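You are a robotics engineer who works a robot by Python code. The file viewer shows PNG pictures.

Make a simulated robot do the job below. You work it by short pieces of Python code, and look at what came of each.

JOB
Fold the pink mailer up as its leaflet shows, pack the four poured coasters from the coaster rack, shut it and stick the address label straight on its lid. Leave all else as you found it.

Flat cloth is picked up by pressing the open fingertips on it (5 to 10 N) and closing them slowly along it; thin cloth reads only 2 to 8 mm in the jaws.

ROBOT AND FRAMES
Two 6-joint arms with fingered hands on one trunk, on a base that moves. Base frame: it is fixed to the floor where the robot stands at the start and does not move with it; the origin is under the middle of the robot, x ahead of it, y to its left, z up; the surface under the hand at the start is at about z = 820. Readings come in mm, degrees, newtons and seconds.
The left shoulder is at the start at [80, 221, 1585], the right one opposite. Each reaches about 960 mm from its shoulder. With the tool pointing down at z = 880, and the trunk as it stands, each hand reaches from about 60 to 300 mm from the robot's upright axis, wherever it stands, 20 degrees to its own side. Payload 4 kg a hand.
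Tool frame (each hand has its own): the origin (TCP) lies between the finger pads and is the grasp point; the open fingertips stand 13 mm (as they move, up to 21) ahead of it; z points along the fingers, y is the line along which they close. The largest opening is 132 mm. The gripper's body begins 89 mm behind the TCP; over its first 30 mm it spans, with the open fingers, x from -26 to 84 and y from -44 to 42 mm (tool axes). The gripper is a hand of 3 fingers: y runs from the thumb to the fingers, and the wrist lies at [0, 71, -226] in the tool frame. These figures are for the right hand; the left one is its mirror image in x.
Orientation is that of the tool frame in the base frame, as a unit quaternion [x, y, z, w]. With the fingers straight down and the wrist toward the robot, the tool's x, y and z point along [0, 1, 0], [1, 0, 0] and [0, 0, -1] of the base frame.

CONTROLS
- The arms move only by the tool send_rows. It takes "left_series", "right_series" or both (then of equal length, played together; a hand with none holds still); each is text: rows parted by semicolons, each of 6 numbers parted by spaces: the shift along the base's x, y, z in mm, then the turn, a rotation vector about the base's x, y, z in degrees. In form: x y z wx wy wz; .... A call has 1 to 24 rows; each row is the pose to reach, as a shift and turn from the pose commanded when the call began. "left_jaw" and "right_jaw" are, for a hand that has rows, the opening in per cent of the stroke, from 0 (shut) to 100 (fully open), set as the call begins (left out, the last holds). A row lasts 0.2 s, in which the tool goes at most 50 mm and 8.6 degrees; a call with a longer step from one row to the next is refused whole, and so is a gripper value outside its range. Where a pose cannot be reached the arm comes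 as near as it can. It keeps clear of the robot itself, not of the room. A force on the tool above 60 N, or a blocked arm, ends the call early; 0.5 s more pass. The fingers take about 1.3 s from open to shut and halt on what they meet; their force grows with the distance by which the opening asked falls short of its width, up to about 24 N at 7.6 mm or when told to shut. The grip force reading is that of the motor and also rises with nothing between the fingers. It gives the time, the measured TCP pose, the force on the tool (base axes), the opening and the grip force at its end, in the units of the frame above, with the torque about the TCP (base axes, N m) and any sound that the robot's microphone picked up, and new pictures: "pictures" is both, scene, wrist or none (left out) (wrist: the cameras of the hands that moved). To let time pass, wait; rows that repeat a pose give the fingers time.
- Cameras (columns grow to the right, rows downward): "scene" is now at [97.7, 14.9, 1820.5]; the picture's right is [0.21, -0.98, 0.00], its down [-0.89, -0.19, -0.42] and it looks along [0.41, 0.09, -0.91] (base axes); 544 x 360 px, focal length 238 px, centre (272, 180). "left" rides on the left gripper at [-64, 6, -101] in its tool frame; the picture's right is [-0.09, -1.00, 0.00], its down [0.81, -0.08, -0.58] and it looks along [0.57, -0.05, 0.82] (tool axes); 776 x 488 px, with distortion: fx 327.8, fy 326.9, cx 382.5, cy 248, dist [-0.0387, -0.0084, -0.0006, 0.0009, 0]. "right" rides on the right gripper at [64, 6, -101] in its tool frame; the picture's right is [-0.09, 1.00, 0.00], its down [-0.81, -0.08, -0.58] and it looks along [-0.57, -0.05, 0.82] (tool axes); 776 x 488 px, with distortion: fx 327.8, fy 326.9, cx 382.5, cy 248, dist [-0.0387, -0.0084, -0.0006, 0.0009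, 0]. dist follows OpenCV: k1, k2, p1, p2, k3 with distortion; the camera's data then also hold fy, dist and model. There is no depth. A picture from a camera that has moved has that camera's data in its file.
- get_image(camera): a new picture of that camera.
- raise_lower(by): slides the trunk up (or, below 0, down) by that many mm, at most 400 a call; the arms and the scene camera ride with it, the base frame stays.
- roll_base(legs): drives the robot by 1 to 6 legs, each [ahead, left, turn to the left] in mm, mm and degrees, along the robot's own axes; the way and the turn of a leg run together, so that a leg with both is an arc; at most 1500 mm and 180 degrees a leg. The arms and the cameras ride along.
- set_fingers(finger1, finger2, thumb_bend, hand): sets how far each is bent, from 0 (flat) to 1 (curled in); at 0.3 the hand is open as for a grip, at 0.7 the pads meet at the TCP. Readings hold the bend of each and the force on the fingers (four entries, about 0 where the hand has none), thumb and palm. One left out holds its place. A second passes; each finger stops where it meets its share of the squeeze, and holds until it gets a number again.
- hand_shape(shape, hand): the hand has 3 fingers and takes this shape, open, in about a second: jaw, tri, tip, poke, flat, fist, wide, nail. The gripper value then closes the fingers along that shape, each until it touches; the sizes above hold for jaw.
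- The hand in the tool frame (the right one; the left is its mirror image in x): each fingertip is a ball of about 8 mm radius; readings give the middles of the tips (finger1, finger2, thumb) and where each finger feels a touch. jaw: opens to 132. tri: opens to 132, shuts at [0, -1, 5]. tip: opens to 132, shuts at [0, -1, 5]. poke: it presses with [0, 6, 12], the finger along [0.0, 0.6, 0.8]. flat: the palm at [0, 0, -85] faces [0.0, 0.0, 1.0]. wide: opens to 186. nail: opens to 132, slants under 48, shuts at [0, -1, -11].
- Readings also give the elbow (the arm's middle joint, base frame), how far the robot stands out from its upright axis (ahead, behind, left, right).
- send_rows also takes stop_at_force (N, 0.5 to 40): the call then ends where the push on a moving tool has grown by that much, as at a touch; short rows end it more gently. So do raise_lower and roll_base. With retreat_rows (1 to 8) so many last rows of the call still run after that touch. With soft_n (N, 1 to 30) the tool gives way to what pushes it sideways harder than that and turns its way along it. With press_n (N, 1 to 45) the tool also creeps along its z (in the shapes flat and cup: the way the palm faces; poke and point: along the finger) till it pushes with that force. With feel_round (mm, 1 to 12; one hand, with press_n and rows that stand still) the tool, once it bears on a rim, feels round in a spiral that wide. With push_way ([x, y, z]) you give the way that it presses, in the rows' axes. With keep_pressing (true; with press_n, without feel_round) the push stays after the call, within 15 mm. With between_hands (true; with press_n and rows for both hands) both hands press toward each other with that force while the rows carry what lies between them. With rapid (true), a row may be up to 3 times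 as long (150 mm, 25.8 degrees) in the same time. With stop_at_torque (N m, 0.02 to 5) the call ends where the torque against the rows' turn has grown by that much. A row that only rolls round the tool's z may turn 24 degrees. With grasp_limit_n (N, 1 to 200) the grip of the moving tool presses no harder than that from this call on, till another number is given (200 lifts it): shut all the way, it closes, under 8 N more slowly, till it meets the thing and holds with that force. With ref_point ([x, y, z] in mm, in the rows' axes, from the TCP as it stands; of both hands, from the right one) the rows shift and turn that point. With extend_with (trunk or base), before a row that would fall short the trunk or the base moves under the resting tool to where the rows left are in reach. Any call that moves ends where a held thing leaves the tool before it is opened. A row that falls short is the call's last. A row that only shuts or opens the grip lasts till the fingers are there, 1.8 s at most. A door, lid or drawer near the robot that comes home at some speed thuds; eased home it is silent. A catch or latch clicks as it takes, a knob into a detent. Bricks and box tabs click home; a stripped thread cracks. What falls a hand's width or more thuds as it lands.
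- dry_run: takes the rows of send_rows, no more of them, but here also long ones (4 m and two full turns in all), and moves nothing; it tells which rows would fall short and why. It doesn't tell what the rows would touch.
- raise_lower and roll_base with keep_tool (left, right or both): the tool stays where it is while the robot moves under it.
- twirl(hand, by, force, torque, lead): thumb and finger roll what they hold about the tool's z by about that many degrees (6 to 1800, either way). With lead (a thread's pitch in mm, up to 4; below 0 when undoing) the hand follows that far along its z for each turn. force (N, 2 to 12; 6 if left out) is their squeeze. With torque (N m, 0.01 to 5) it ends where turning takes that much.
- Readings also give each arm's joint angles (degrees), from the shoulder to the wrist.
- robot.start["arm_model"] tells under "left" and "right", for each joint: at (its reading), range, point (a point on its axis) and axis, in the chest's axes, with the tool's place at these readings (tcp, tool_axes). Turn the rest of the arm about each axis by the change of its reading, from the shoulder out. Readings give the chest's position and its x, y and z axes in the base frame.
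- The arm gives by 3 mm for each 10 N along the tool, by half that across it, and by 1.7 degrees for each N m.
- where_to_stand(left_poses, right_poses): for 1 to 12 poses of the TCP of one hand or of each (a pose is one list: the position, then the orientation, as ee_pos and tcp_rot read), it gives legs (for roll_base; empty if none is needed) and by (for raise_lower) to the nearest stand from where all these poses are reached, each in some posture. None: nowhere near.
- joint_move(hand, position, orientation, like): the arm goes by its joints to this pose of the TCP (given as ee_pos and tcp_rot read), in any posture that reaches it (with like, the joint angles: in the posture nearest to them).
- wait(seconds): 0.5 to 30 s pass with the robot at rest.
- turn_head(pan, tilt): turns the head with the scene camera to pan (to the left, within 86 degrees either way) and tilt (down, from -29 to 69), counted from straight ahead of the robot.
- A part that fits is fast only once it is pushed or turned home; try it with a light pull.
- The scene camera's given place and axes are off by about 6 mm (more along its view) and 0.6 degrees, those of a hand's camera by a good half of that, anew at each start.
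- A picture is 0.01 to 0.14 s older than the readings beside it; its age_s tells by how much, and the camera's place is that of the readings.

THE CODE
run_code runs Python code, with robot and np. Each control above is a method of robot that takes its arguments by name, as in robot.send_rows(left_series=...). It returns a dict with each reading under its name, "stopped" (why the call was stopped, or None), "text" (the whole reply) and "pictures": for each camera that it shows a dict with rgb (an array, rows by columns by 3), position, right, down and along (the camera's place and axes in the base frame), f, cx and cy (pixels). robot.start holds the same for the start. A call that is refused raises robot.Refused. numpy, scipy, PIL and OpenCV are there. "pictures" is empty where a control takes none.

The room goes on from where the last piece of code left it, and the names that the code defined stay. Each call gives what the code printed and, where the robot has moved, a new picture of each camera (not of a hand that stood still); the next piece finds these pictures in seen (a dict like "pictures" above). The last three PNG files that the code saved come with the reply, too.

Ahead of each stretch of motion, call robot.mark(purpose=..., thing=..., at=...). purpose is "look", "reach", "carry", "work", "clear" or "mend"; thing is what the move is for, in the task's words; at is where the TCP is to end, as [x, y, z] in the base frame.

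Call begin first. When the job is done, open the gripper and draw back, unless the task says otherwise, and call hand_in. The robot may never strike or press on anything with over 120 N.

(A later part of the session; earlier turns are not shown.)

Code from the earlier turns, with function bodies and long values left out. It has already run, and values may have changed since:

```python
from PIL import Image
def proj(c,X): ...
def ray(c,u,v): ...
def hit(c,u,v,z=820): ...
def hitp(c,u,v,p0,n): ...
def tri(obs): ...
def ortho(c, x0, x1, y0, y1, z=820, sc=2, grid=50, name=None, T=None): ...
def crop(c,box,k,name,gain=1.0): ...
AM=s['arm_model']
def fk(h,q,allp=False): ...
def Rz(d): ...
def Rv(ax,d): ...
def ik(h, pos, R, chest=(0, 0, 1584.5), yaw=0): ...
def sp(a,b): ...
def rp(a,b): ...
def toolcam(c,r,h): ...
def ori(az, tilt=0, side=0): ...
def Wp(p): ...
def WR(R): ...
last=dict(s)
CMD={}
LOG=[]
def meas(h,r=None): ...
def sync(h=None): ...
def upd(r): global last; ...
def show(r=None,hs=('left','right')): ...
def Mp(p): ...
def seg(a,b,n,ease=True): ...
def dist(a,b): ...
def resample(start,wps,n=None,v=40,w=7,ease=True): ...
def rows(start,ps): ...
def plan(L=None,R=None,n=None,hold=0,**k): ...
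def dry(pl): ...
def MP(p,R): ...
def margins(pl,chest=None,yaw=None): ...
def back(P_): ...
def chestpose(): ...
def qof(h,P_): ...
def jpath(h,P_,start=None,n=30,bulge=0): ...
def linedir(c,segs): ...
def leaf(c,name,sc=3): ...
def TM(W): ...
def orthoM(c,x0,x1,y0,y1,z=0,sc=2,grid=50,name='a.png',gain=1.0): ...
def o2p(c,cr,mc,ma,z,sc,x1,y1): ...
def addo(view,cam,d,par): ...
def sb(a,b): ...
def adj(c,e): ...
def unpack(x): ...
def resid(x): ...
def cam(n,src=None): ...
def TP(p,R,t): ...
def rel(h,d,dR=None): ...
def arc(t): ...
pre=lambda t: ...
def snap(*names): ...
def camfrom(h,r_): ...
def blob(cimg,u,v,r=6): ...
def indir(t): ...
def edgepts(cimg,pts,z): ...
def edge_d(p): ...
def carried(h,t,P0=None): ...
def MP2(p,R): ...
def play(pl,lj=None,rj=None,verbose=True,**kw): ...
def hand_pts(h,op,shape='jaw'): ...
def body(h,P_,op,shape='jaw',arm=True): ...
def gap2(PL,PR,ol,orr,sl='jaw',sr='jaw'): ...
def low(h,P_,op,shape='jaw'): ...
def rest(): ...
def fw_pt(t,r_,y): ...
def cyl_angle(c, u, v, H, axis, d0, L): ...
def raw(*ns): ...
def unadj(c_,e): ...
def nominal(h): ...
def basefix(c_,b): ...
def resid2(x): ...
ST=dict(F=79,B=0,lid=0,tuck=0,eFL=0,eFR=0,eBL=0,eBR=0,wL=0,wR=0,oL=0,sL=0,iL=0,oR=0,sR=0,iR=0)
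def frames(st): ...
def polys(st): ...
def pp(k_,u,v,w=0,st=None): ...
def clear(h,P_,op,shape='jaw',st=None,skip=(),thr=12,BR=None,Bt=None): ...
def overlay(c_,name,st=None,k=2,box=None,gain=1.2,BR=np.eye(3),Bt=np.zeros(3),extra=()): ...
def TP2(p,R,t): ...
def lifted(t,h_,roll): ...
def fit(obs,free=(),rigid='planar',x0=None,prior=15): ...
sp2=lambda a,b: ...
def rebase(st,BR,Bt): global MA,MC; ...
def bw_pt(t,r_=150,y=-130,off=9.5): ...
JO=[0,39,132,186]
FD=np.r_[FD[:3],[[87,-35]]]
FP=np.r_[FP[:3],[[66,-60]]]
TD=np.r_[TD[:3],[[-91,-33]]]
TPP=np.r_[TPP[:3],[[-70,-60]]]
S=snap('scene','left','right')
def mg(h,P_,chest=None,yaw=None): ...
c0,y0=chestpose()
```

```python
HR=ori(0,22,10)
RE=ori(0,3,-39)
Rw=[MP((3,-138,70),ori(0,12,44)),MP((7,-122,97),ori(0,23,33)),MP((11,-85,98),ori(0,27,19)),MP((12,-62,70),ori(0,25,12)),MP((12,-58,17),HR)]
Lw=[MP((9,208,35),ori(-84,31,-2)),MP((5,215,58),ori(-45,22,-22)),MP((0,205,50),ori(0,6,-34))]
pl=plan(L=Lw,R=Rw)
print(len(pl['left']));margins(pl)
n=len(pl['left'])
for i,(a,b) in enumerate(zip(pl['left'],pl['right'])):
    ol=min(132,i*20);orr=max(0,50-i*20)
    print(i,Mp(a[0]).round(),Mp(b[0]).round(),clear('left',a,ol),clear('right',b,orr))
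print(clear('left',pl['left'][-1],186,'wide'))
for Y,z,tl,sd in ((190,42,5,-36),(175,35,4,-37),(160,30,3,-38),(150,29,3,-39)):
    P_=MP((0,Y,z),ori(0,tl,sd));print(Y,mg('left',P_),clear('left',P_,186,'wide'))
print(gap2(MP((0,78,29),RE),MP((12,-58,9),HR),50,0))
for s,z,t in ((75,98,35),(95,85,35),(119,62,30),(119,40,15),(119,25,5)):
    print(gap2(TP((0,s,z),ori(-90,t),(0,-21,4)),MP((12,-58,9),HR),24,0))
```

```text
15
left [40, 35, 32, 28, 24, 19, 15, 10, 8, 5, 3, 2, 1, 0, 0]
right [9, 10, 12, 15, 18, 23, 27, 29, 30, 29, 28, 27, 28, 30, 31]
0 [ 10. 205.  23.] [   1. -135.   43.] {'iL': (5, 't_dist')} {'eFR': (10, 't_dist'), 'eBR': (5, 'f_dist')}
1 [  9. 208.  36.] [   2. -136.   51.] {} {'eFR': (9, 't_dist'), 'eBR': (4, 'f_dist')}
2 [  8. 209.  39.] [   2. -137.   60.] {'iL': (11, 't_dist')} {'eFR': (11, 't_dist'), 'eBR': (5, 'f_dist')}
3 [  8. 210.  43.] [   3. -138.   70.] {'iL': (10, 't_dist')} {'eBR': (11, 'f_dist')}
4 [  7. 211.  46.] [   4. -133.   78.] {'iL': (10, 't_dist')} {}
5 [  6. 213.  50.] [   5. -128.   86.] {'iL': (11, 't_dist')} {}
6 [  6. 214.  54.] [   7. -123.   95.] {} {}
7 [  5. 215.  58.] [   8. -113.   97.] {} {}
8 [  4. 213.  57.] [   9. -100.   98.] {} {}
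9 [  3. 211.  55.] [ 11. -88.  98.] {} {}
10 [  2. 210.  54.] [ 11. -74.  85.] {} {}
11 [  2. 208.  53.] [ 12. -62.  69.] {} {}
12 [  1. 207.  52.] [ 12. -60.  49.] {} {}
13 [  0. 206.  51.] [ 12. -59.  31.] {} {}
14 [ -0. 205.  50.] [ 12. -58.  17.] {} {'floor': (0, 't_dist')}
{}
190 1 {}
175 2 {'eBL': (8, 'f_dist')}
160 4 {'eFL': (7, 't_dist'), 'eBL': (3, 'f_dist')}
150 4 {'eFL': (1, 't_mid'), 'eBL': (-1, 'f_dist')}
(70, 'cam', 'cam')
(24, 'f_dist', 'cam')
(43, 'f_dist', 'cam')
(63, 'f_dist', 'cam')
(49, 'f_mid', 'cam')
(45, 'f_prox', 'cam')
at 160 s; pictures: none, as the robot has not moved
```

```python
Rw=[MP((3,-143,68),ori(0,12,44)),MP((7,-126,98),ori(0,23,33)),MP((11,-85,99),ori(0,27,19)),MP((12,-62,72),ori(0,25,12)),MP((12,-58,20),HR)]
Lw=[MP((9,208,48),ori(-86,31,-2)),MP((5,212,62),ori(-45,24,-22)),MP((0,195,46),ori(0,8,-38))]
pl=plan(L=Lw,R=Rw);margins(pl)
robot.mark(purpose='reach',thing='pink mailer: floor and left corner tabs',at=list(pl['right'][-1][0]))
r=play(pl,lj=100,rj=0)
if not r['stopped']:
    robot.mark(purpose='work',thing='pink mailer: hold the floor down',at=list(Wp((12,-58,11))))
    r=play({'right':[CMD['right']]*4},press_n=25,push_way=[0,0,-1],keep_pressing=True)
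```

```text
left [40, 35, 31, 27, 23, 19, 15, 11, 8, 6, 4, 3, 2, 1, 1]
right [9, 10, 12, 14, 18, 22, 26, 29, 29, 29, 28, 26, 28, 29, 31]
t 163.9 stopped: None
  left W [475.8 415.7 865. ] M [ -4.4 196.9  42.7] err [-3.9  2.7 -3.3] 0.5deg F [ 0.4 -0.4  0.7] open 132.0 grip 0.1 [0.0, 0.0, 0.0, 0.0, 0.1, 0.0]
     tipsM [array([ 69.8, 190.5,  54.4]), array([ 69.9, 209.2,  39.6]), array([-78. , 187.6,  31.7])] q [  18.   21.    0.   46.    8. -114.  -46.]
  right W [443.3 161.3 841.6] M [ 13.9 -58.9  19.3] err [ 1.7 -1.3 -0.7] 0.5deg F [0.5 0.3 0.1] open 0.0 grip 23.8 [0.1, 0.0, 0.0, 0.0, 0.1, 0.0]
     tipsM [array([ 18.3, -46.9,  18.4]), array([ 17.9, -70.4,  14.2]), array([ 14.1, -58.8,  18.4])] q [-32.  -6.   0.  85.  20. -84.  46.]
   ["left joints allow a turn about the tool's z of: [130.0, -10.0]", "right joints allow a turn about the tool's z of: [100.0, -230.0]"]
t 164.8 stopped: None
  right W [442.6 161.8 836. ] M [ 13.1 -58.6  13.7] err [ 1.  -0.8  7.2] 0.8deg F [ 0.5 -3.6 23.9] open 0.0 grip 24.1 [0.0, 33.4, 0.0, 0.1, 0.0, 0.1]
     tipsM [array([ 17.5, -46.5,  12.8]), array([ 16.2, -70.2,  11.4]), array([ 13.3, -58.4,  12.8])] q [-32.  -6.   0.  83.  20. -82.  45.]
   ["right joints allow a turn about the tool's z of: [100.0, -240.0]"]
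at 165 s; pictures: scene, right, left
```

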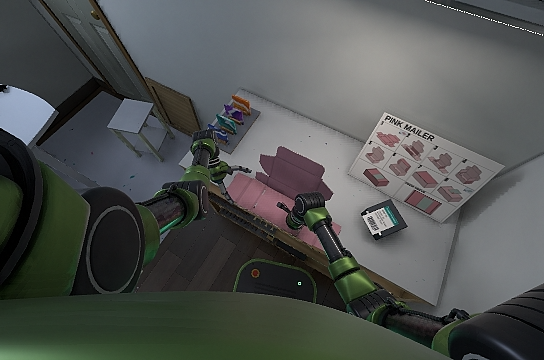

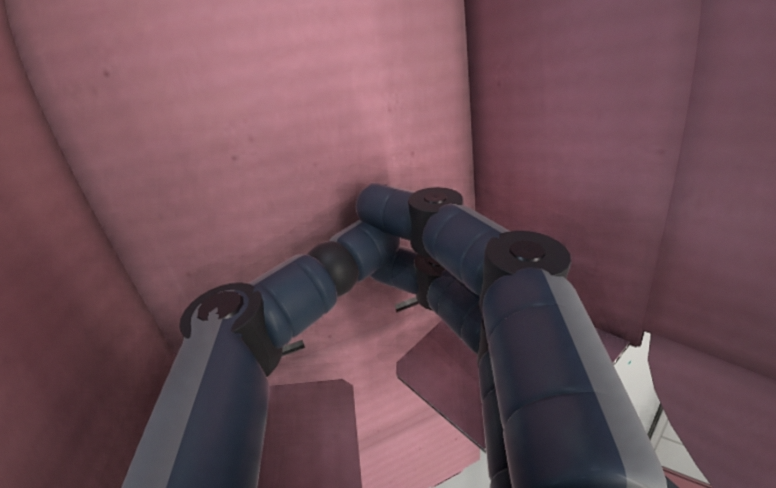

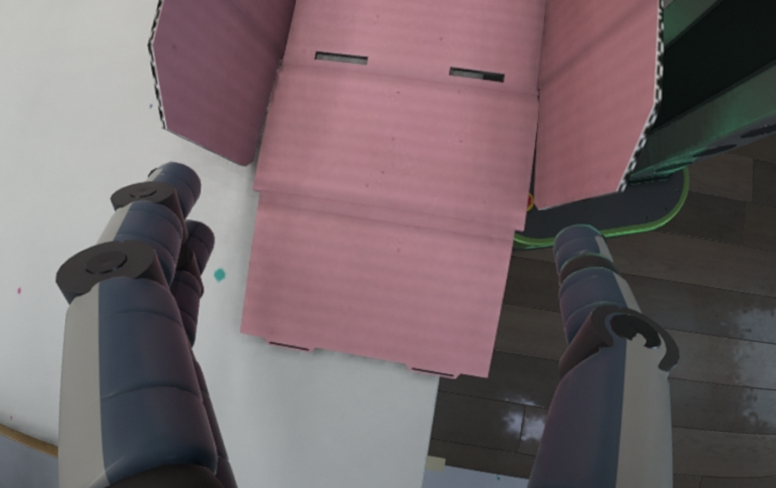

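```python
show(last,('left',));print(last['chest position'])
S=snap('left','scene')
overlay(S['left'],'a.png',k=2)
overlay(S['scene'],'b.png',k=4,box=(150,60,430,280))
```

```text
t 164.8 stopped: None
  left W [475.4 415.4 865.1] M [ -4.7 196.5  42.8] err [-4.3  2.4 -3.2] 0.4deg F [-0.   0.2  0.1] open 132.0 grip 0.0 [0.0, 0.1, 0.1, 0.1, 0.0, 0.1]
     tipsM [array([ 69.4, 190.1,  54.8]), array([ 69.6, 208.8,  39.9]), array([-78.3, 187.3,  31.6])] q [  18.   21.    0.   45.    8. -114.  -46.]
   ["right joints allow a turn about the tool's z of: [100.0, -240.0]"]
[56.2, 135.8, 1555.8]
at 165 s; pictures: a.png, b.png
```

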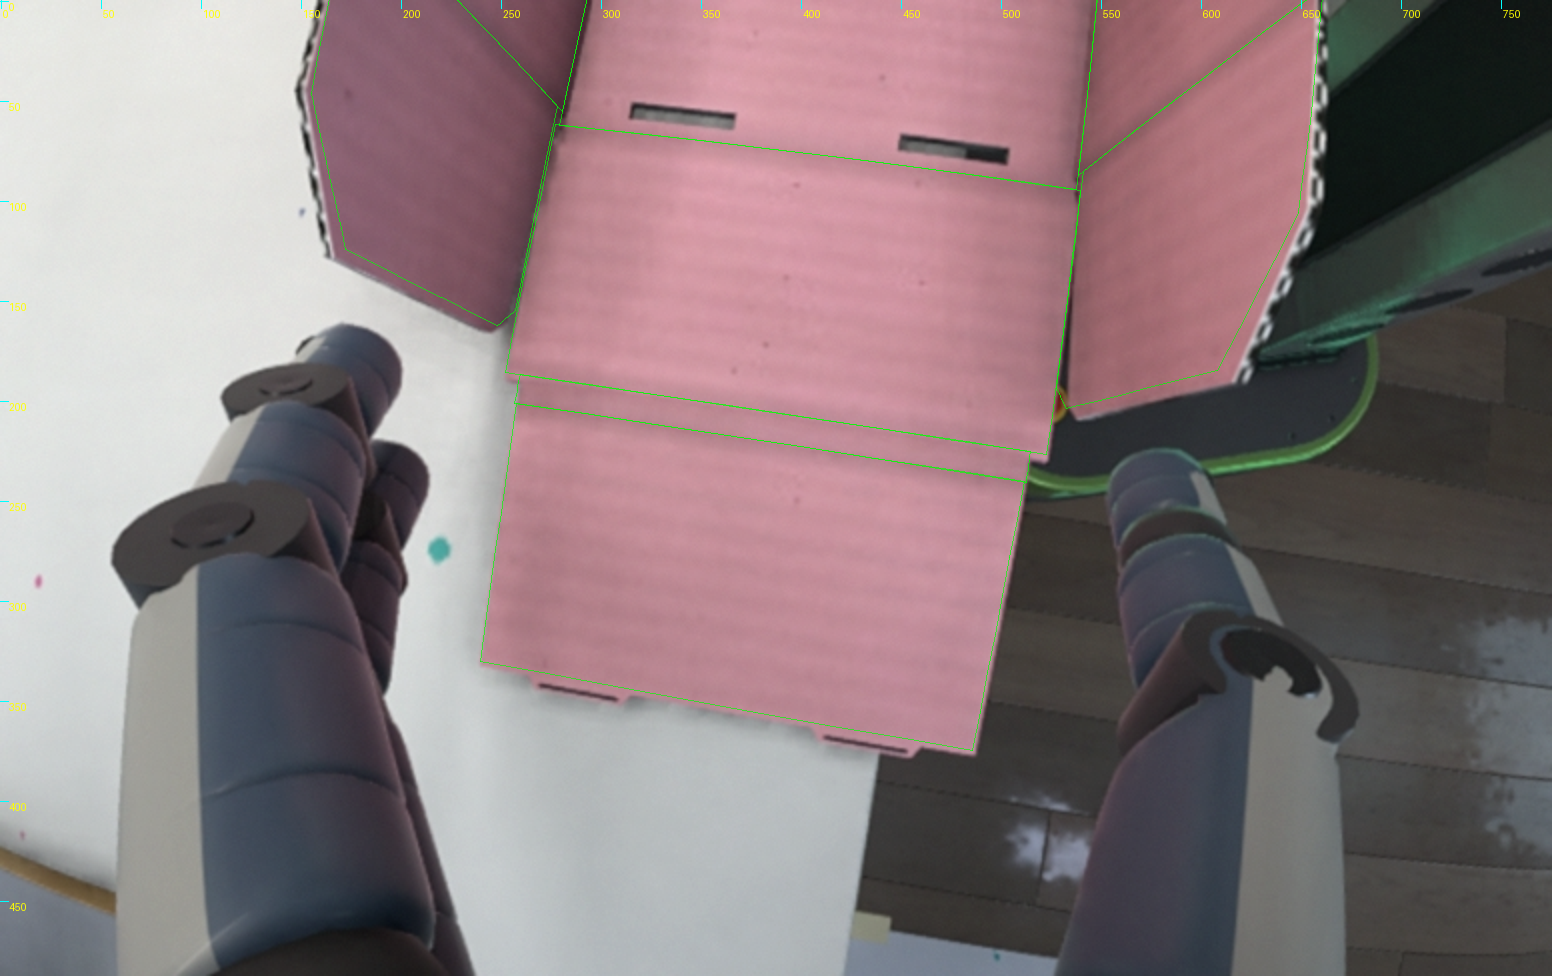

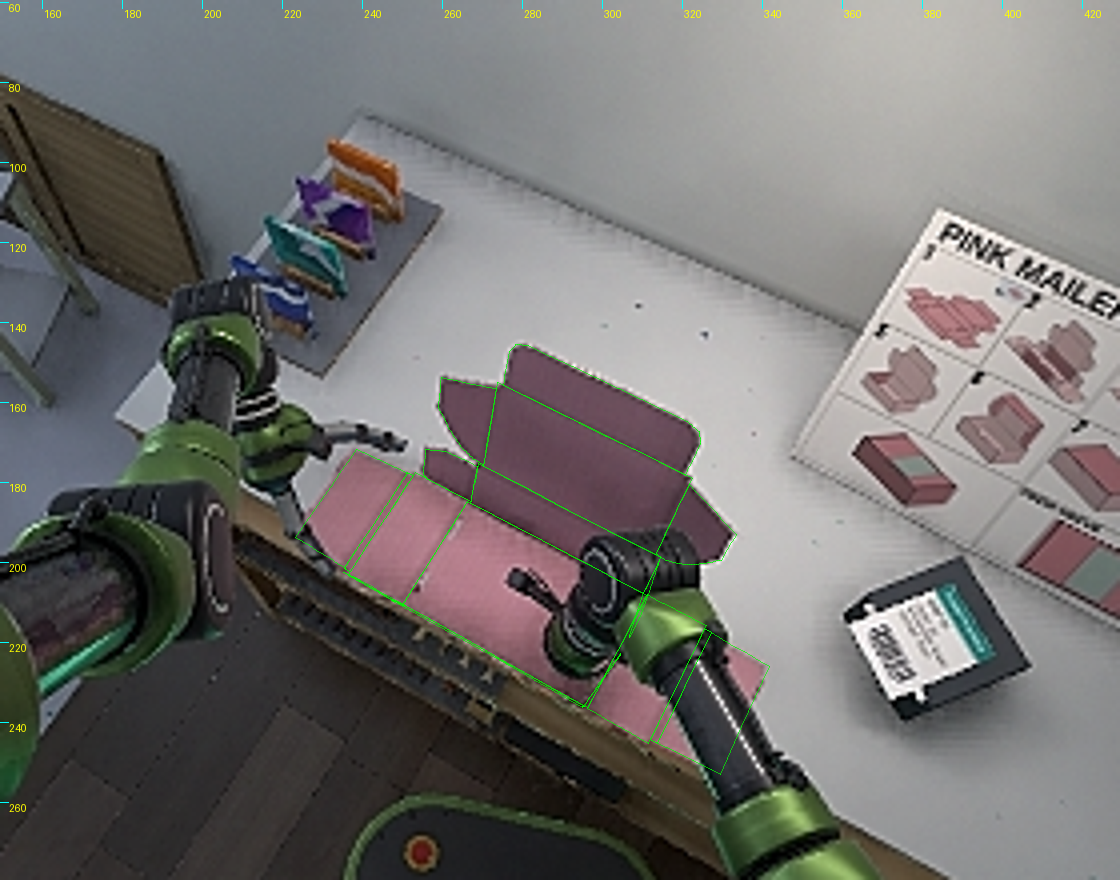

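```python
sync('left')
robot.mark(purpose='reach',thing='pink mailer: left corner tabs',at=list(Wp((0,153,28))))
upd(robot.hand_shape(shape='wide',hand='left'))
RE=ori(0,3,-40)
pl=plan(L=[MP((0,172,33),ori(0,5,-39)),MP((0,153,28),RE)],n=4);margins(pl)
r=play(pl)
```

```text
left [2, 3, 4, 5]
t 167.3 stopped: None
  left W [469.8 371.5 850.8] M [ -1.5 152.4  28.5] err [-1.6 -0.3  0.5] 0.5deg F [-0.3  1.   0.4] open 185.6 grip 0.1 [0.0, 0.0, 0.0, 0.0, 0.4, 0.0]
     tipsM [array([ 98.2, 154.1,  49.6]), array([100. , 173.1,  34.1]), array([-104.9,  158.4,   36.4])] q [  11.   24.    0.   36.   10. -112.  -43.]
   ["left joints allow a turn about the tool's z of: [130.0, -20.0]"]
at 167 s; pictures: scene, left
```

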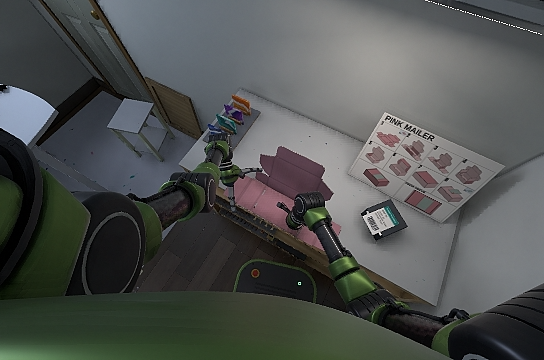

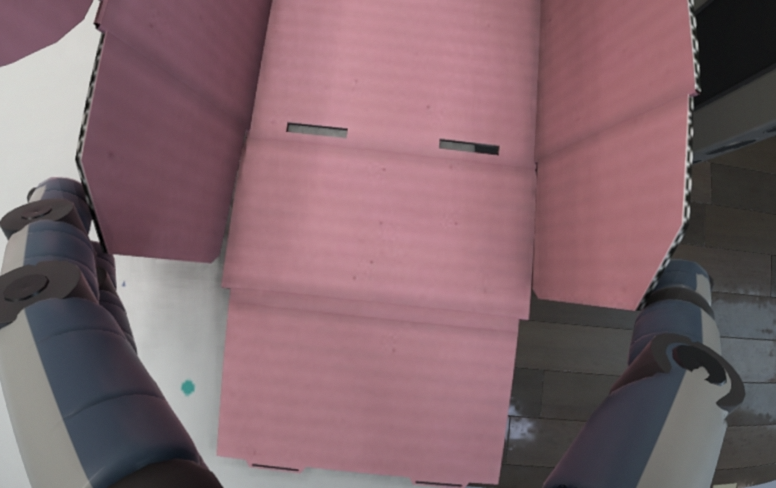

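```python
for e in LOG[-14:-4]:
    if 'right_ee_pos' in e:
        p,R=meas('right',e);print(e['clock'],Mp(p).round(1),[Mp(p+R@np.array(t)).round(0) for t in e['right_fingertips']],e['right_force'])
robot.mark(purpose='work',thing='pink mailer: fold the left corner tabs in',at=list(Wp((0,79,29))))
pl=plan(L=[MP((1,131,28.5),ori(0,3,-43))],n=7);margins(pl)
pl2={'left':resample(pl['left'][-1],[MP((1,85,29),ori(6,3,-47)),MP((1,78,29),ori(6,3,-48))],n=9)};margins(pl2)
r=play(pl,lj=27)
```

```text
135.2 [ 32.5 -55.5 120.3] [array([ 19., -38., 192.]), array([ 44., -37., 192.]), array([ 33., -63.,  48.])] [2.1, 0.3, 6.8]
136.8 [ 31.3 -53.2 117.9] [array([ 18., -36., 190.]), array([ 42., -34., 190.]), array([ 32., -62.,  44.])] [2.4, -0.5, 10.5]
142.2 [ 30.2 -53.  116.7] [array([ 17., -36., 189.]), array([ 41., -35., 189.]), array([ 31., -62.,  43.])] [3.5, 0.8, 6.9]
145.3 [ 136.4 -172.   204. ] [array([ 124., -152.,  275.]), array([ 149., -150.,  275.]), array([ 136., -184.,  130.])] [0.9, 0.7, -0.3]
146.2 [ 136.5 -171.8  204.2] [array([ 124., -163.,  306.]), array([ 149., -162.,  306.]), array([ 137., -206.,  108.])] [1.2, -0.7, 0.3]
150.4 [  -0.4 -150.7   27.5] [array([ 101., -153.,   43.]), array([ 102., -167.,   24.]), array([-103., -162.,   37.])] [0.7, 0.4, 0.5]
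154.4 [  1.3 -84.1  29.9] [array([ 34., -76.,  36.]), array([ 33., -91.,  17.]), array([-30., -78.,  28.])] [0.1, -0.3, 1.5]
155.2 [ -0.2 -78.7  28.1] [array([ 33., -70.,  34.]), array([ 31., -85.,  15.]), array([-33., -72.,  26.])] [0.3, -0.9, 0.4]
158.4 [  1.2 -77.7  28.4] [array([ 34., -69.,  35.]), array([ 33., -84.,  15.]), array([-32., -71.,  26.])] [-0.6, -0.1, 0.4]
159.7 [   0.9 -134.4   36.6] [array([  34., -124.,   44.]), array([  34., -139.,   24.]), array([ -33., -131.,   34.])] [-0.5, -0.2, -0.4]
left [4, 4, 4, 4, 4, 4, 4]
left [4, 4, 3, 3, 3, 3, 3, 3, 3]
t 169.2 stopped: None
  left W [467.8 350.1 849.8] M [  0.7 131.   27.5] err [-0.3  0.  -1. ] 0.3deg F [0.4 2.6 1.4] open 167.6 grip 5.3 [0.1, 0.8, 0.0, 0.1, 1.1, 0.0]
     tipsM [array([ 86.5, 126.5,  40.8]), array([ 80.5, 142.2,  21.1]), array([-96. , 133.6,  29.8])] q [  10.   25.    0.   34.   13. -111.  -44.]
   ["left joints allow a turn about the tool's z of: [140.0, -10.0]"]
at 169 s; pictures: scene, left
```

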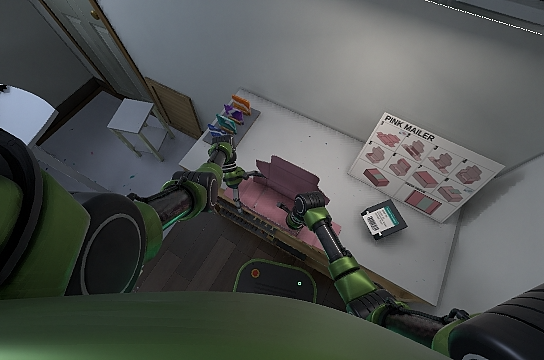

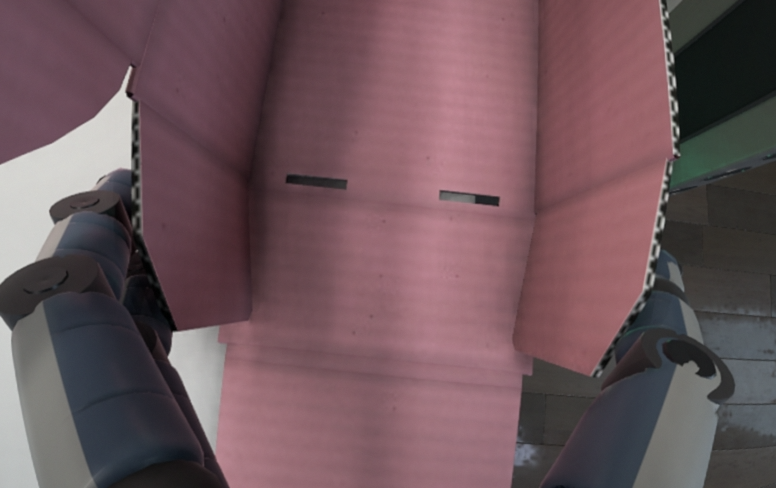

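```python
print(r['text'])
g=robot.get_image(camera='left');print(g['text'])
Image.fromarray(g['pictures']['left']['rgb']).save('a.png')
```

```text
clock: 169.2
left_ee_pos: [467.8, 350.1, 849.8]
left_tcp_rot: [0.714, 0.597, -0.267, 0.249]
left_force: [0.9, 2.5, 1.4]
left_moment: [-0.05, 0.06, -0.02]
left_opening: 167.6
left_grip_force: 5.3
left_shape: wide
left_bend: [0.19, 0.24, 0.28]
left_finger forces: [0.1, 0.8, 0.0, 0.1, 1.1, 0.0]
left_fingertips: [[-12.4, 86.0, -2.4], [12.5, 79.8, 1.1], [0.4, -96.4, -8.3]]
left_touch: [-, [11.2, 60.9, -37.3], [0.7, -64.8, -41.1]]
left_joint angles: [9.8, 24.6, 0.0, 33.9, 12.6, -111.3, -43.5]
left_elbow: [293.6, 416.8, 1229.2]
right_ee_pos: [442.8, 161.9, 835.7]
right_tcp_rot: [0.77, 0.604, 0.183, 0.099]
right_force: [-0.1, -2.0, 23.9]
right_still pressing with: 25
right_moment: [-0.36, -0.05, 0.01]
right_opening: 0.0
right_grip_force: 23.9
right_shape: wide
right_bend: [0.72, 0.73, 0.73]
right_finger forces: [0.1, 33.2, 0.1, 0.0, 0.0, 0.0]
right_fingertips: [[11.8, 2.9, 4.3], [-11.8, 2.8, 1.5], [0.3, 1.1, 1.1]]
right_touch: [-, [-14.0, 1.2, 7.9], -]
right_joint angles: [-32.5, -5.5, 0.0, 83.1, 19.6, -82.5, 45.6]
right_elbow: [161.0, -75.5, 1180.1]
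left joints allow a turn about the tool's z of: [140.0, -10.0]
trunk travel left (down, up): [-808.0, 32.0]
robot x, y, heading: [58.9, 134.3, 6.1]
stands out: [600.0, 290.0, 351.0, 319.0]
chest position: [55.6, 134.7, 1553.3]
chest axes: [[0.9942, 0.1075, -0.0004], [-0.1075, 0.9942, -0.0005], [0.0003, 0.0005, 1.0]]
head pan, tilt: [12.3, 64.9]
taken
at 169 s; pictures: a.png
```

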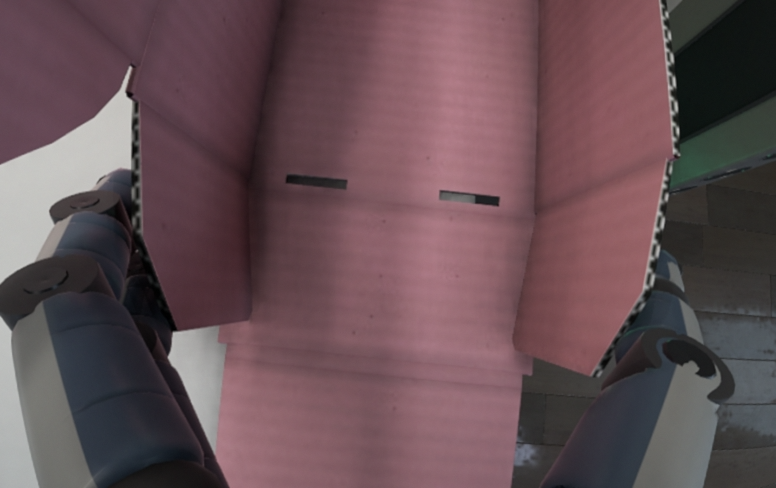

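```python
pl=plan(L=[MP((1,141,28),ori(0,3,-43))],n=3,hold=4);margins(pl)
r=play(pl,lj=27)
print(r['left_touch'] if 'left_touch' in r else None,r['left_bend'])
```

```text
left [5, 5, 6, 6, 6, 6, 6]
t 171.2 stopped: None
  left W [470.3 360.2 851.1] M [  1.2 141.4  28.8] err [0.3 0.3 0.8] 0.4deg F [0.1 1.9 1.2] open 127.1 grip 11.8 [0.4, 0.8, 0.0, 0.1, 1.1, 0.0]
     tipsM [array([ 72.7, 131. ,  35.2]), array([ 66.1, 147.9,  17.4]), array([-77.6, 138. ,  25.8])] q [  11.   26.    0.   32.   12. -111.  -45.]
   ["left joints allow a turn about the tool's z of: [130.0, -10.0]"]
[[-12.2, 56.6, -26.1], [8.3, 53.9, -25.8], [-1.3, -57.8, -34.5]] [0.32, 0.35, 0.32]
at 172 s; pictures: scene, left
```

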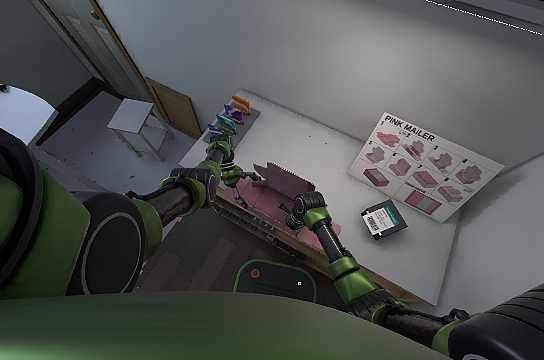

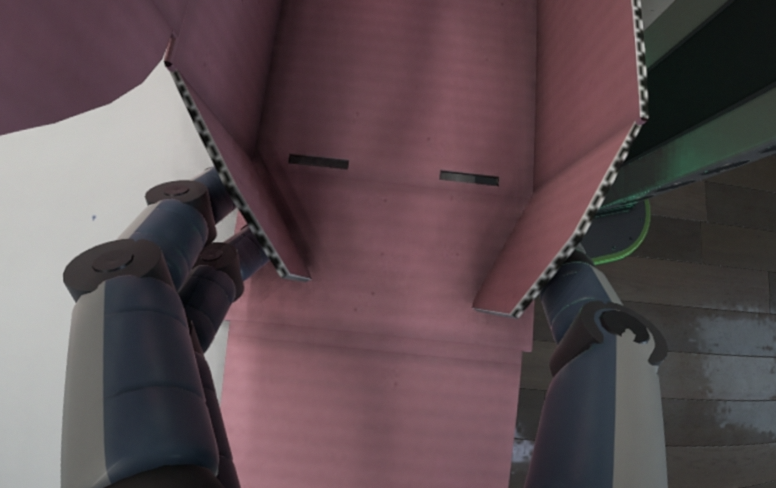

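```python
pl=plan(L=[MP((1,134,28.5),ori(1,3,-44))],n=10);margins(pl)
r=play(pl,lj=27)
print(r.get('left_touch'),r['left_bend'])
```

```text
left [6, 6, 6, 6, 6, 6, 6, 5, 5, 5]
t 176.2 stopped: None
  left W [469.1 353.5 851.2] M [  1.3 134.6  28.9] err [0.4 0.5 0.4] 0.1deg F [-0.4  2.9  1.2] open 50.6 grip 0.9 [1.4, 0.0, 0.1, 0.0, 1.5, 0.0]
     tipsM [array([ 34.2, 123.6,  35.6]), array([ 33.1, 141.1,  18.3]), array([-33.3, 129.7,  23.7])] q [  11.   26.    0.   31.   13. -110.  -44.]
   ["left joints allow a turn about the tool's z of: [140.0, -10.0]"]
[[-15.8, 31.5, 13.8], None, [-5.6, -38.8, 14.0]] [0.56, 0.55, 0.54]
at 176 s; pictures: scene, left
```

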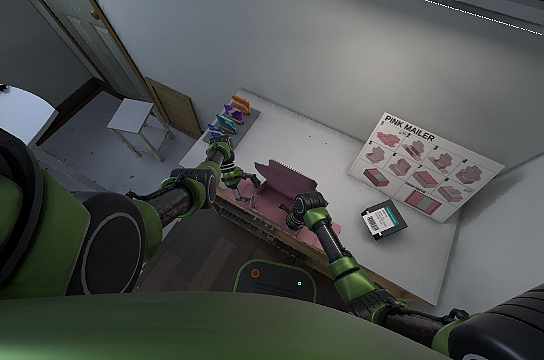

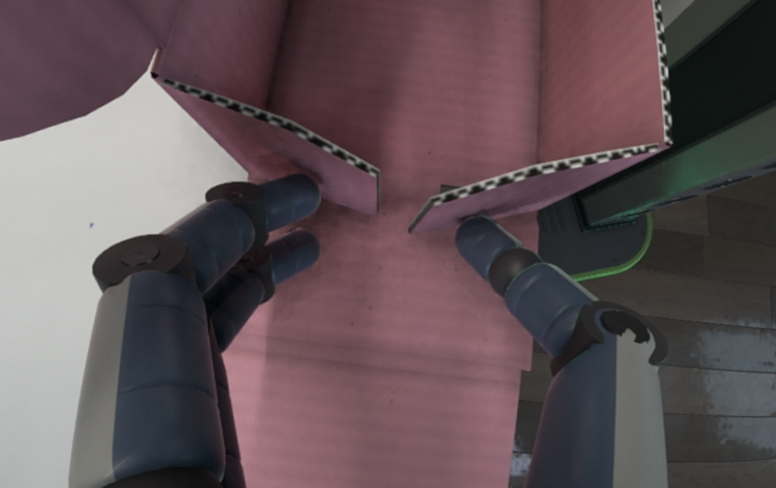

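```python
Pe=MP((0.5,78,29),ori(6,3,-47))
print(Mp(Pe[0]+Pe[1]@[-12,33,5]),Mp(Pe[0]+Pe[1]@[0,-34,4]))
pl=plan(L=[Pe],n=9);margins(pl)
r=play(pl)
if not r['stopped']:
    r=upd(robot.wait(seconds=3));show(r,('left',))
```

```text
[34.6 71.  35.5] [-32.6  70.3  25.1]
left [5, 4, 4, 3, 3, 3, 2, 2, 2]
t 179.2 stopped: None
  left W [457.9 299.3 851.3] M [ 1.  79.2 29. ] err [0.8 1.1 0. ] 0.4deg F [-0.4  1.   1. ] open 50.6 grip 1.1 [0.6, 0.1, 0.0, 0.1, 0.5, 0.0]
     tipsM [array([34.7, 71.5, 36.2]), array([32.1, 88. , 18.1]), array([-33. ,  71.1,  24. ])] q [   7.   18.    0.   42.   23. -113.  -36.]
   ["left joints allow a turn about the tool's z of: [140.0, -80.0]"]
t 182.2 stopped: None
  left W [457.9 299.4 851.2] M [ 1.  79.3 28.9] err [ 0.8  1.2 -0.1] 0.4deg F [1.3 0.6 0.3] open 50.6 grip 2.0 [0.4, 0.0, 0.0, 0.0, 0.7, 0.1]
     tipsM [array([34.7, 71.6, 36. ]), array([32.1, 88. , 17.8]), array([-33. ,  71.2,  24. ])] q [   7.   18.    0.   42.   23. -113.  -36.]
at 182 s; pictures: scene, left
```

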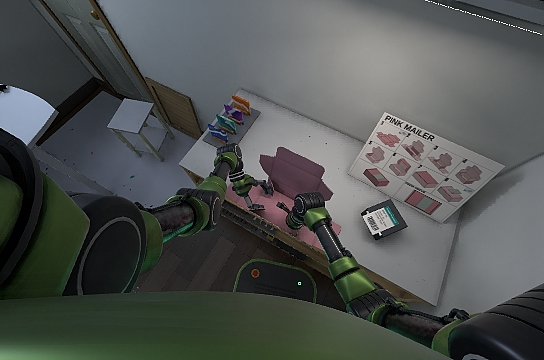

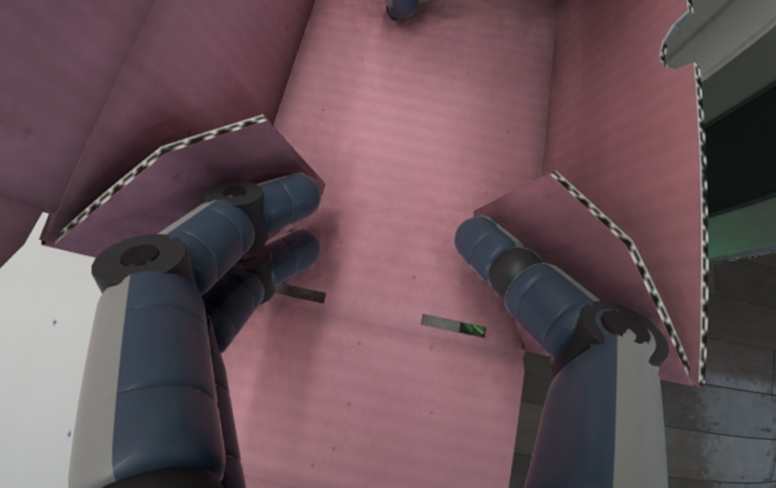

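```python
OPW=24;tw=np.array([0,-OPW/2-9,4.]);fw=np.array([0,OPW/2+8,5.])
def TH(g,X,s,z,t): return TP((X,g*s,z),ori(-90*g,t),tw)
def arc1(g,X,th,r,t):
    a=np.radians(th);return TH(g,X,109+r*np.cos(a)+9*np.sin(a),1+r*np.sin(a)-9*np.cos(a),t)
def arc2(g,X,psi,v,t):
    a=np.radians(psi);return TH(g,X,109-v*np.cos(a)+9.5*np.sin(a),69+v*np.sin(a)+9.5*np.cos(a),t)
def wallpaths(g):
    A=[TH(g,-55.5,268,2,50),TH(g,-55.5,262,-14,50)]
    B=[TH(g,-55.5,234,-14,50),arc1(g,-55,3,123,50),arc1(g,-53,12,122,50),arc1(g,-35,25,120,50),arc1(g,-15,40,119,50),arc1(g,-3,55,118,50),arc1(g,0,70,118,50),arc1(g,0,85,118,50),arc2(g,0,78,50,50)]
    C=[arc2(g,0,65,50,50),arc2(g,0,50,48,48),arc2(g,0,32,42,43),arc2(g,0,21,29,31),arc2(g,0,13,18,16)]
    D=[TH(g,0,109,80,9),TH(g,0,119.5,75,7),TH(g,0,120,55,7),TH(g,0,120,22,7)]
    return A,B,C,D
A,B,C,D=wallpaths(1)
pl=plan(L=[MP((0,135,34),ori(1,4,-44)),MP((-8,185,50),ori(-22,13,-34)),MP((-35,240,52),ori(-62,35,-14))]+A);margins(pl)
st={'eFL':85,'eBL':85}
for a in pl['left']: print(Mp(a[0]).round(),clear('left',a,OPW,st=st),low('left',a,OPW))
for nm,W in (('B',B),('C',C),('D',D)):
    print(nm,[(mg('left',a),gap2(a,meas('right'),OPW,0)[0],clear('left',a,OPW,st=st,skip=('oL','sL','iL'),thr=6)) for a in W])
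```

```text
left [2, 2, 2, 1, 1, 1, 4, 7, 11, 15, 20, 24, 28, 31, 34, 36, 34, 33]
[ 0. 99. 31.] {'floor': (10, 'f_dist'), 'eFL': (-10, 't_mid'), 'eBL': (-10, 'f_mid'), 'oL': (10, 'f_dist')} (np.float64(11.6), 'f_dist')
[  0. 124.  33.] {'eFL': (1, 't_dist'), 'eBL': (-5, 'f_dist')} (np.float64(14.0), 'f_dist')
[ -1. 143.  36.] {'eBL': (12, 'f_dist')} (np.float64(18.1), 'f_dist')
[ -3. 156.  41.] {} (np.float64(23.6), 'f_dist')
[ -6. 171.  46.] {} (np.float64(29.6), 'f_dist')
[ -9. 186.  50.] {} (np.float64(34.7), 't_dist')
[-13. 196.  50.] {} (np.float64(33.4), 't_dist')
[-18. 206.  51.] {} (np.float64(32.1), 't_dist')
[-23. 216.  51.] {} (np.float64(31.0), 't_dist')
[-28. 226.  51.] {} (np.float64(30.1), 't_dist')
[-33. 236.  52.] {} (np.float64(29.4), 't_dist')
[-37. 242.  48.] {} (np.float64(24.9), 't_dist')
[-42. 246.  42.] {} (np.float64(17.4), 't_dist')
[-46. 249.  36.] {'iL': (12, 't_dist')} (np.float64(10.6), 't_dist')
[-49. 252.  30.] {'iL': (9, 't_dist')} (np.float64(4.5), 't_dist')
[-52. 255.  26.] {'iL': (8, 't_dist')} (np.float64(-0.8), 't_dist')
[-55. 257.  21.] {'iL': (9, 't_dist')} (np.float64(-5.3), 't_dist')
[-56. 252.   5.] {'iL': (7, 'f_dist')} (np.float64(-22.0), 't_dist')
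B [(36, 208, {}), (37, 202, {}), (34, 195, {}), (30, 181, {}), (25, 161, {}), (22, 138, {}), (19, 113, {}), (18, 86, {}), (18, 67, {})]
C [(18, 56, {}), (20, 42, {}), (22, 30, {}), (24, 29, {}), (23, 26, {})]
D [(23, 33, {}), (24, 40, {}), (27, 40, {}), (31, 49, {'eFL': (4, 't_dist'), 'eBL': (5, 't_dist')})]
at 182 s; pictures: none, as the robot has not moved
```

```python
robot.mark(purpose='reach',thing='pink mailer: left side flap',at=list(A[-1][0]))
pl=plan(L=[MP((0,142,35),ori(1,5,-44))],n=4)
r=play(pl,pictures='wrist');P1=cam('left',r['pictures'])
overlay(P1,'a.png',st={'eFL':82,'eBL':82},k=2)
if not r['stopped']:
    pl=plan(L=[MP((-8,185,52),ori(-22,13,-34)),MP((-35,243,54),ori(-62,35,-14)),TH(1,-56,272,4,50),TH(1,-56,265,-13,50)])
    r=play(pl,lj=13)
```

```text
t 183.6 stopped: stopped in row 4 (left hand): the held thing left the tool; the commanded pose is now the measured one
  left W [468.3 354.  856.8] M [  0.5 134.9  34.5] err [0. 0. 0.] 0.0deg F [-0.8 -0.1  0.1] open 50.6 grip 0.0 [0.1, 0.0, 0.1, 0.0, 0.0, 0.0]
     tipsM [array([ 33.9, 125.5,  41.2]), array([ 34.1, 142.8,  23.9]), array([-33.9, 128.9,  28.6])] q [  12.   22.    0.   38.   15. -113.  -43.]
   ["left joints allow a turn about the tool's z of: [140.0, -20.0]", 'stopped in row 4 (left hand): the held thing left the tool; the commanded pose is now the measured one']
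at 184 s; pictures: scene, left, a.png
```

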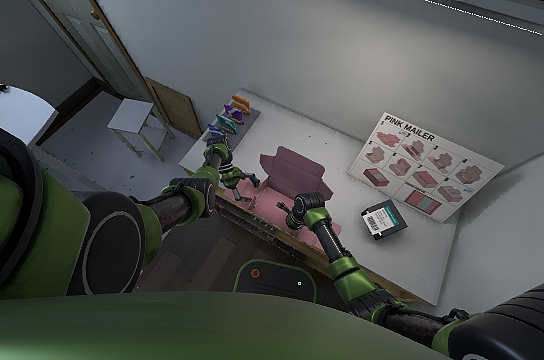

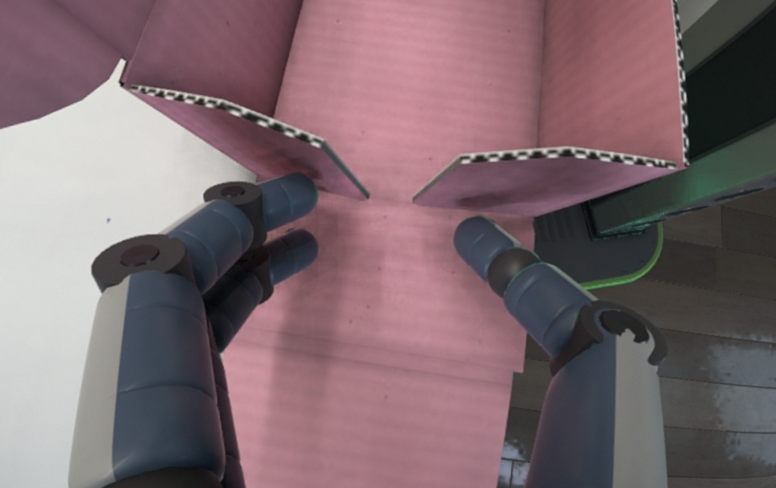

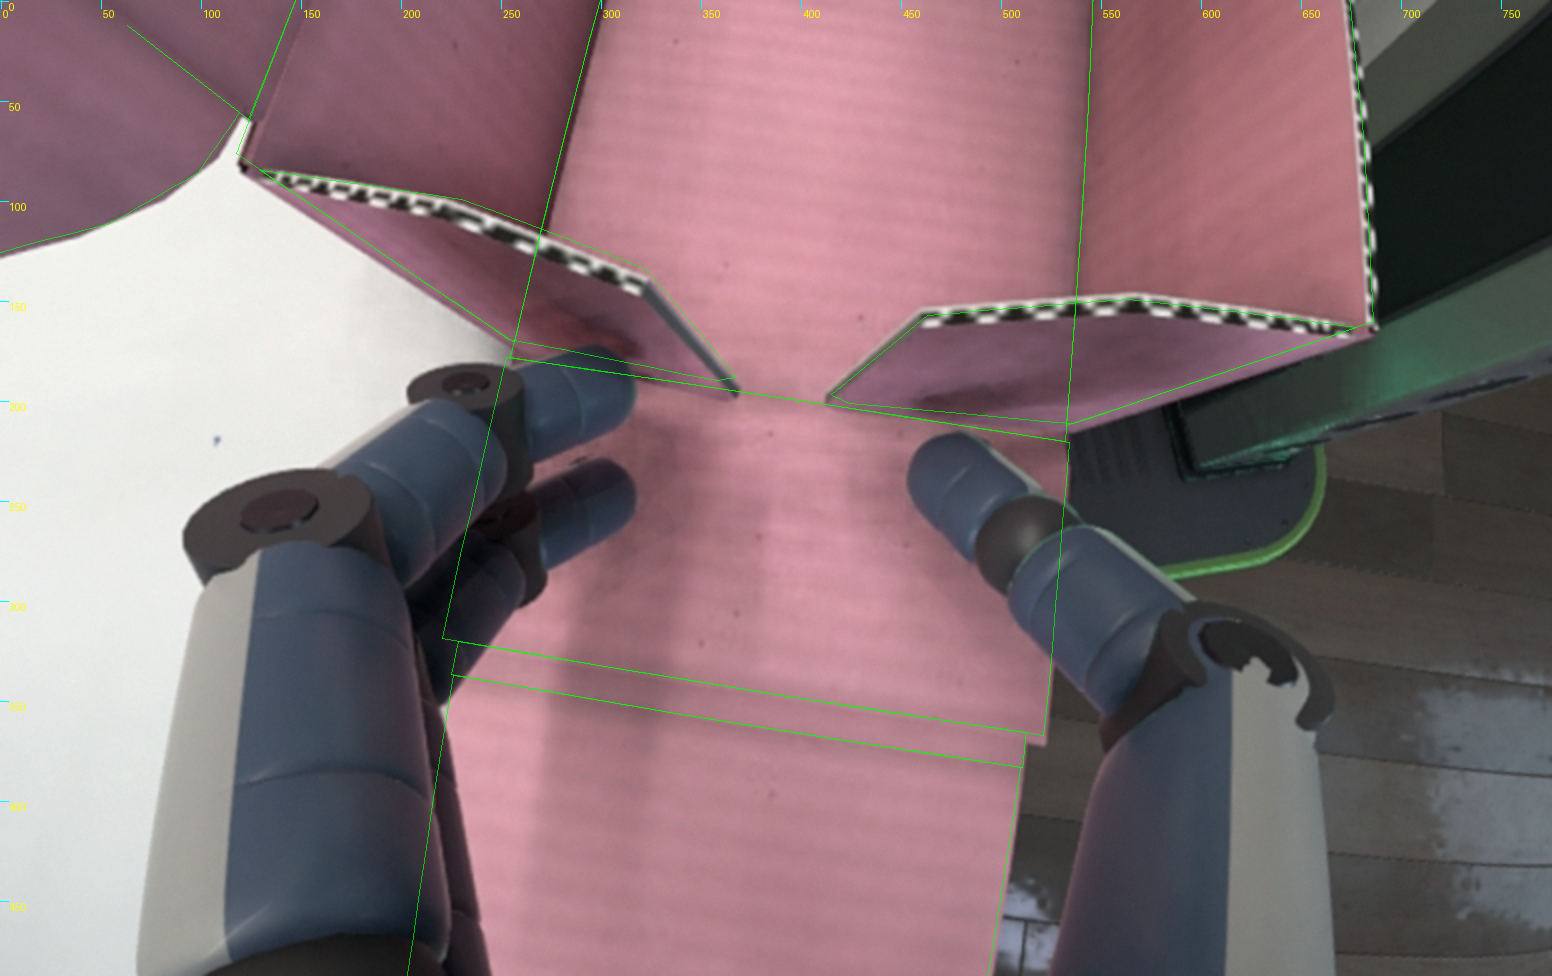

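```python
ST.update(eFL=82,eBL=79)
pl=plan(L=[MP((-8,185,52),ori(-22,13,-34)),MP((-35,243,54),ori(-62,35,-14)),TH(1,-56,272,4,50),TH(1,-56,265,-13,50)])
r=play(pl,lj=13,pictures='both')
S={k:cam(k,r['pictures']) for k in r['pictures']}
overlay(S['left'],'a.png',k=2)
```

```text
t 187.3 stopped: None
  left W [436.6 483.6 827.9] M [-56.2 255.7   5.6] err [ 0.1  1.2 -0.1] 0.3deg F [-0.7  0.4 -0.2] open 23.2 grip 0.1 [0.0, 0.0, 0.0, 0.1, 0.0, 0.0]
     tipsM [array([-68. , 238.9,  18. ]), array([-44.4, 238.7,  17.5]), array([-55.8, 265.8, -12.4])] q [  29.   15.    0.   51.    8.  -73. -139.]
   ["left joints allow a turn about the tool's z of: [30.0, -40.0]"]
at 187 s; pictures: scene, left, a.png
```

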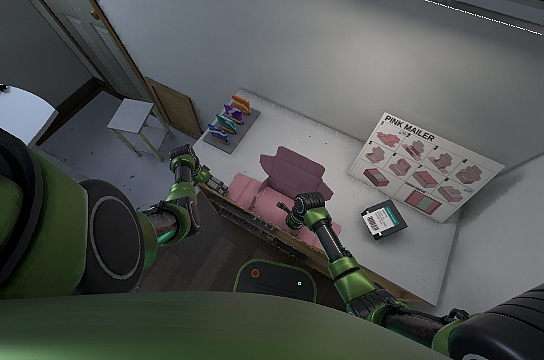

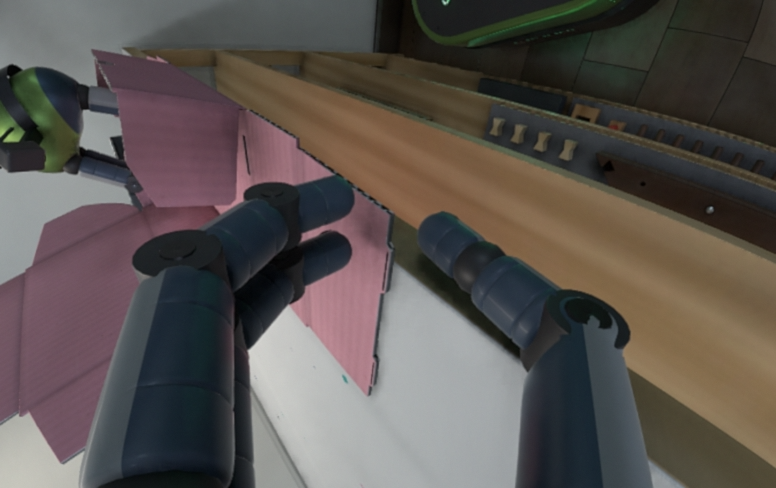

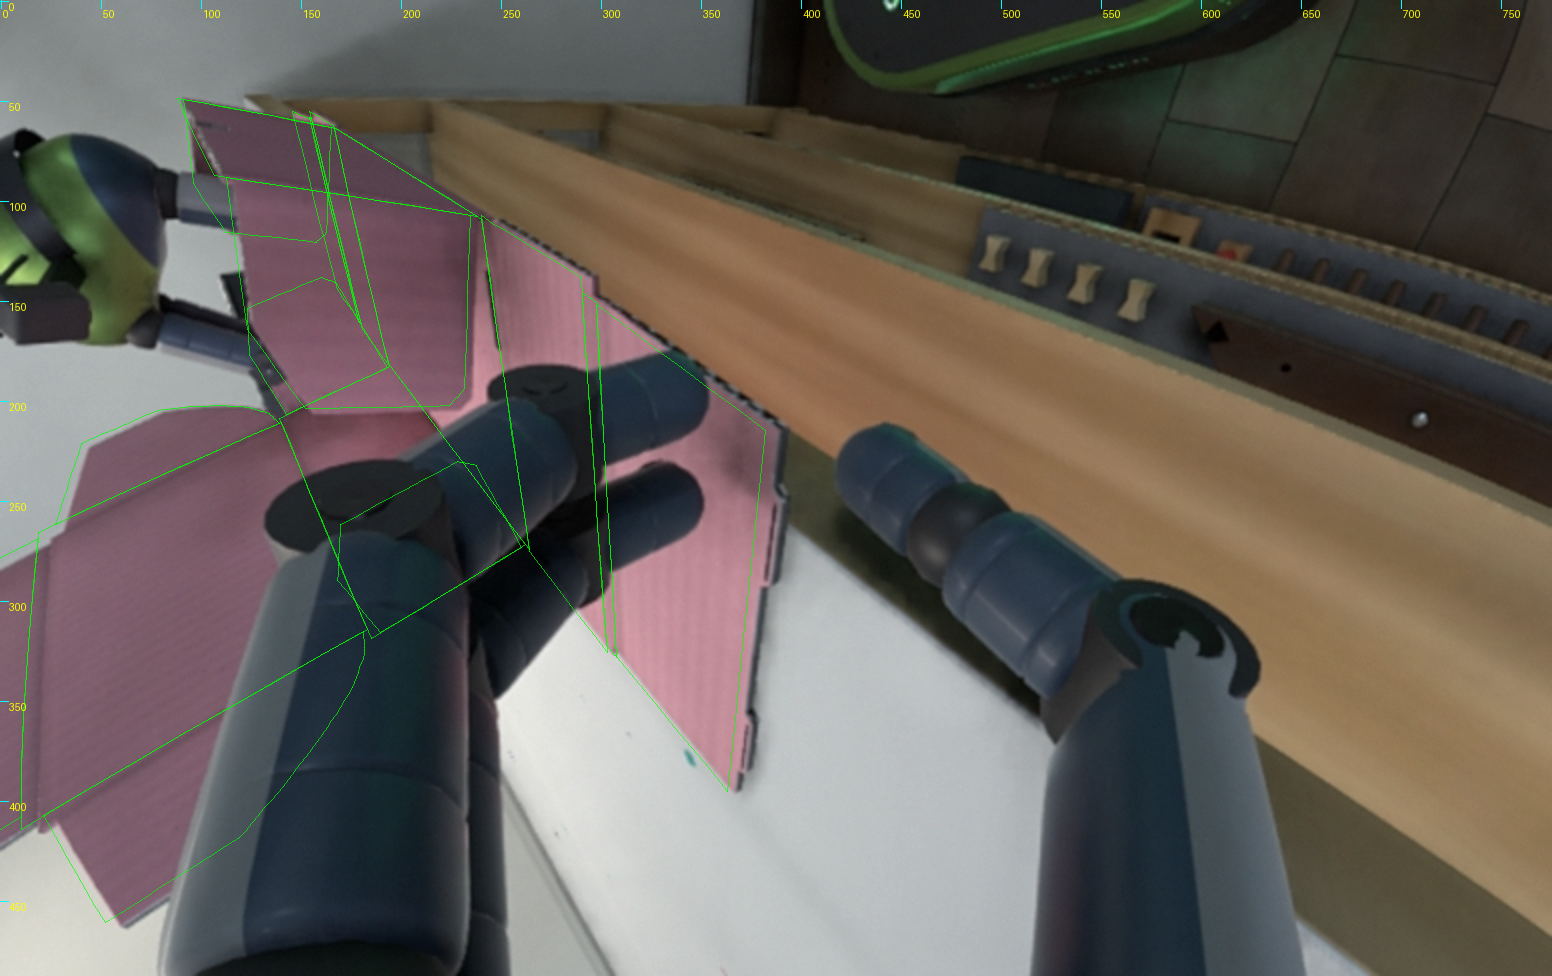

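```python
robot.mark(purpose='work',thing='pink mailer: raise the left side wall',at=list(B[-1][0]))
p1=resample(CMD['left'],[B[0]],n=3)
p2=resample(B[0],B[1:],n=13)
r=play({'left':p1+p2},pictures='both');show(r,('right',))
S={k:cam(k,r['pictures']) for k in r['pictures']}
print(r.get('left_touch'))
overlay(S['left'],'a.png',st=dict(oL=85,sL=10,iL=10),k=2)
```

```text
t 191.0 stopped: None
  left W [459.5 317.3 961.9] M [ -0.9  97.2 139.6] err [-1.  -0.1  1.1] 0.2deg F [-0.2  1.2 -0.4] open 22.5 grip 0.0 [0.1, 0.0, 0.0, 0.0, 1.1, 0.0]
     tipsM [array([-12.7,  80.3, 152. ]), array([ 10.9,  80.2, 151.5]), array([ -0.9, 106.6, 120.4])] q [   6.    0.    0.   93.    9.  -97. -113.]
   ["left joints allow a turn about the tool's z of: [60.0, -30.0]"]
t 191.0 stopped: None
  right W [442.7 162.1 835.7] M [ 13.2 -58.3  13.4] err [ 1.1 -0.5  6.9] 0.8deg F [ 1.1 -2.3 24.1] open 0.0 grip 23.5 [0.1, 33.8, 0.0, 0.0, 0.0, 0.1]
     tipsM [array([ 17.6, -46.2,  12.5]), array([ 16.2, -69.9,  11.1]), array([ 14.6, -57.9,  12.9])] q [-32.  -6.   0.  83.  20. -82.  46.]
   ["left joints allow a turn about the tool's z of: [60.0, -30.0]"]
[None, None, [-1.3, -21.6, 13.6]]
at 191 s; pictures: scene, left, a.png
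```

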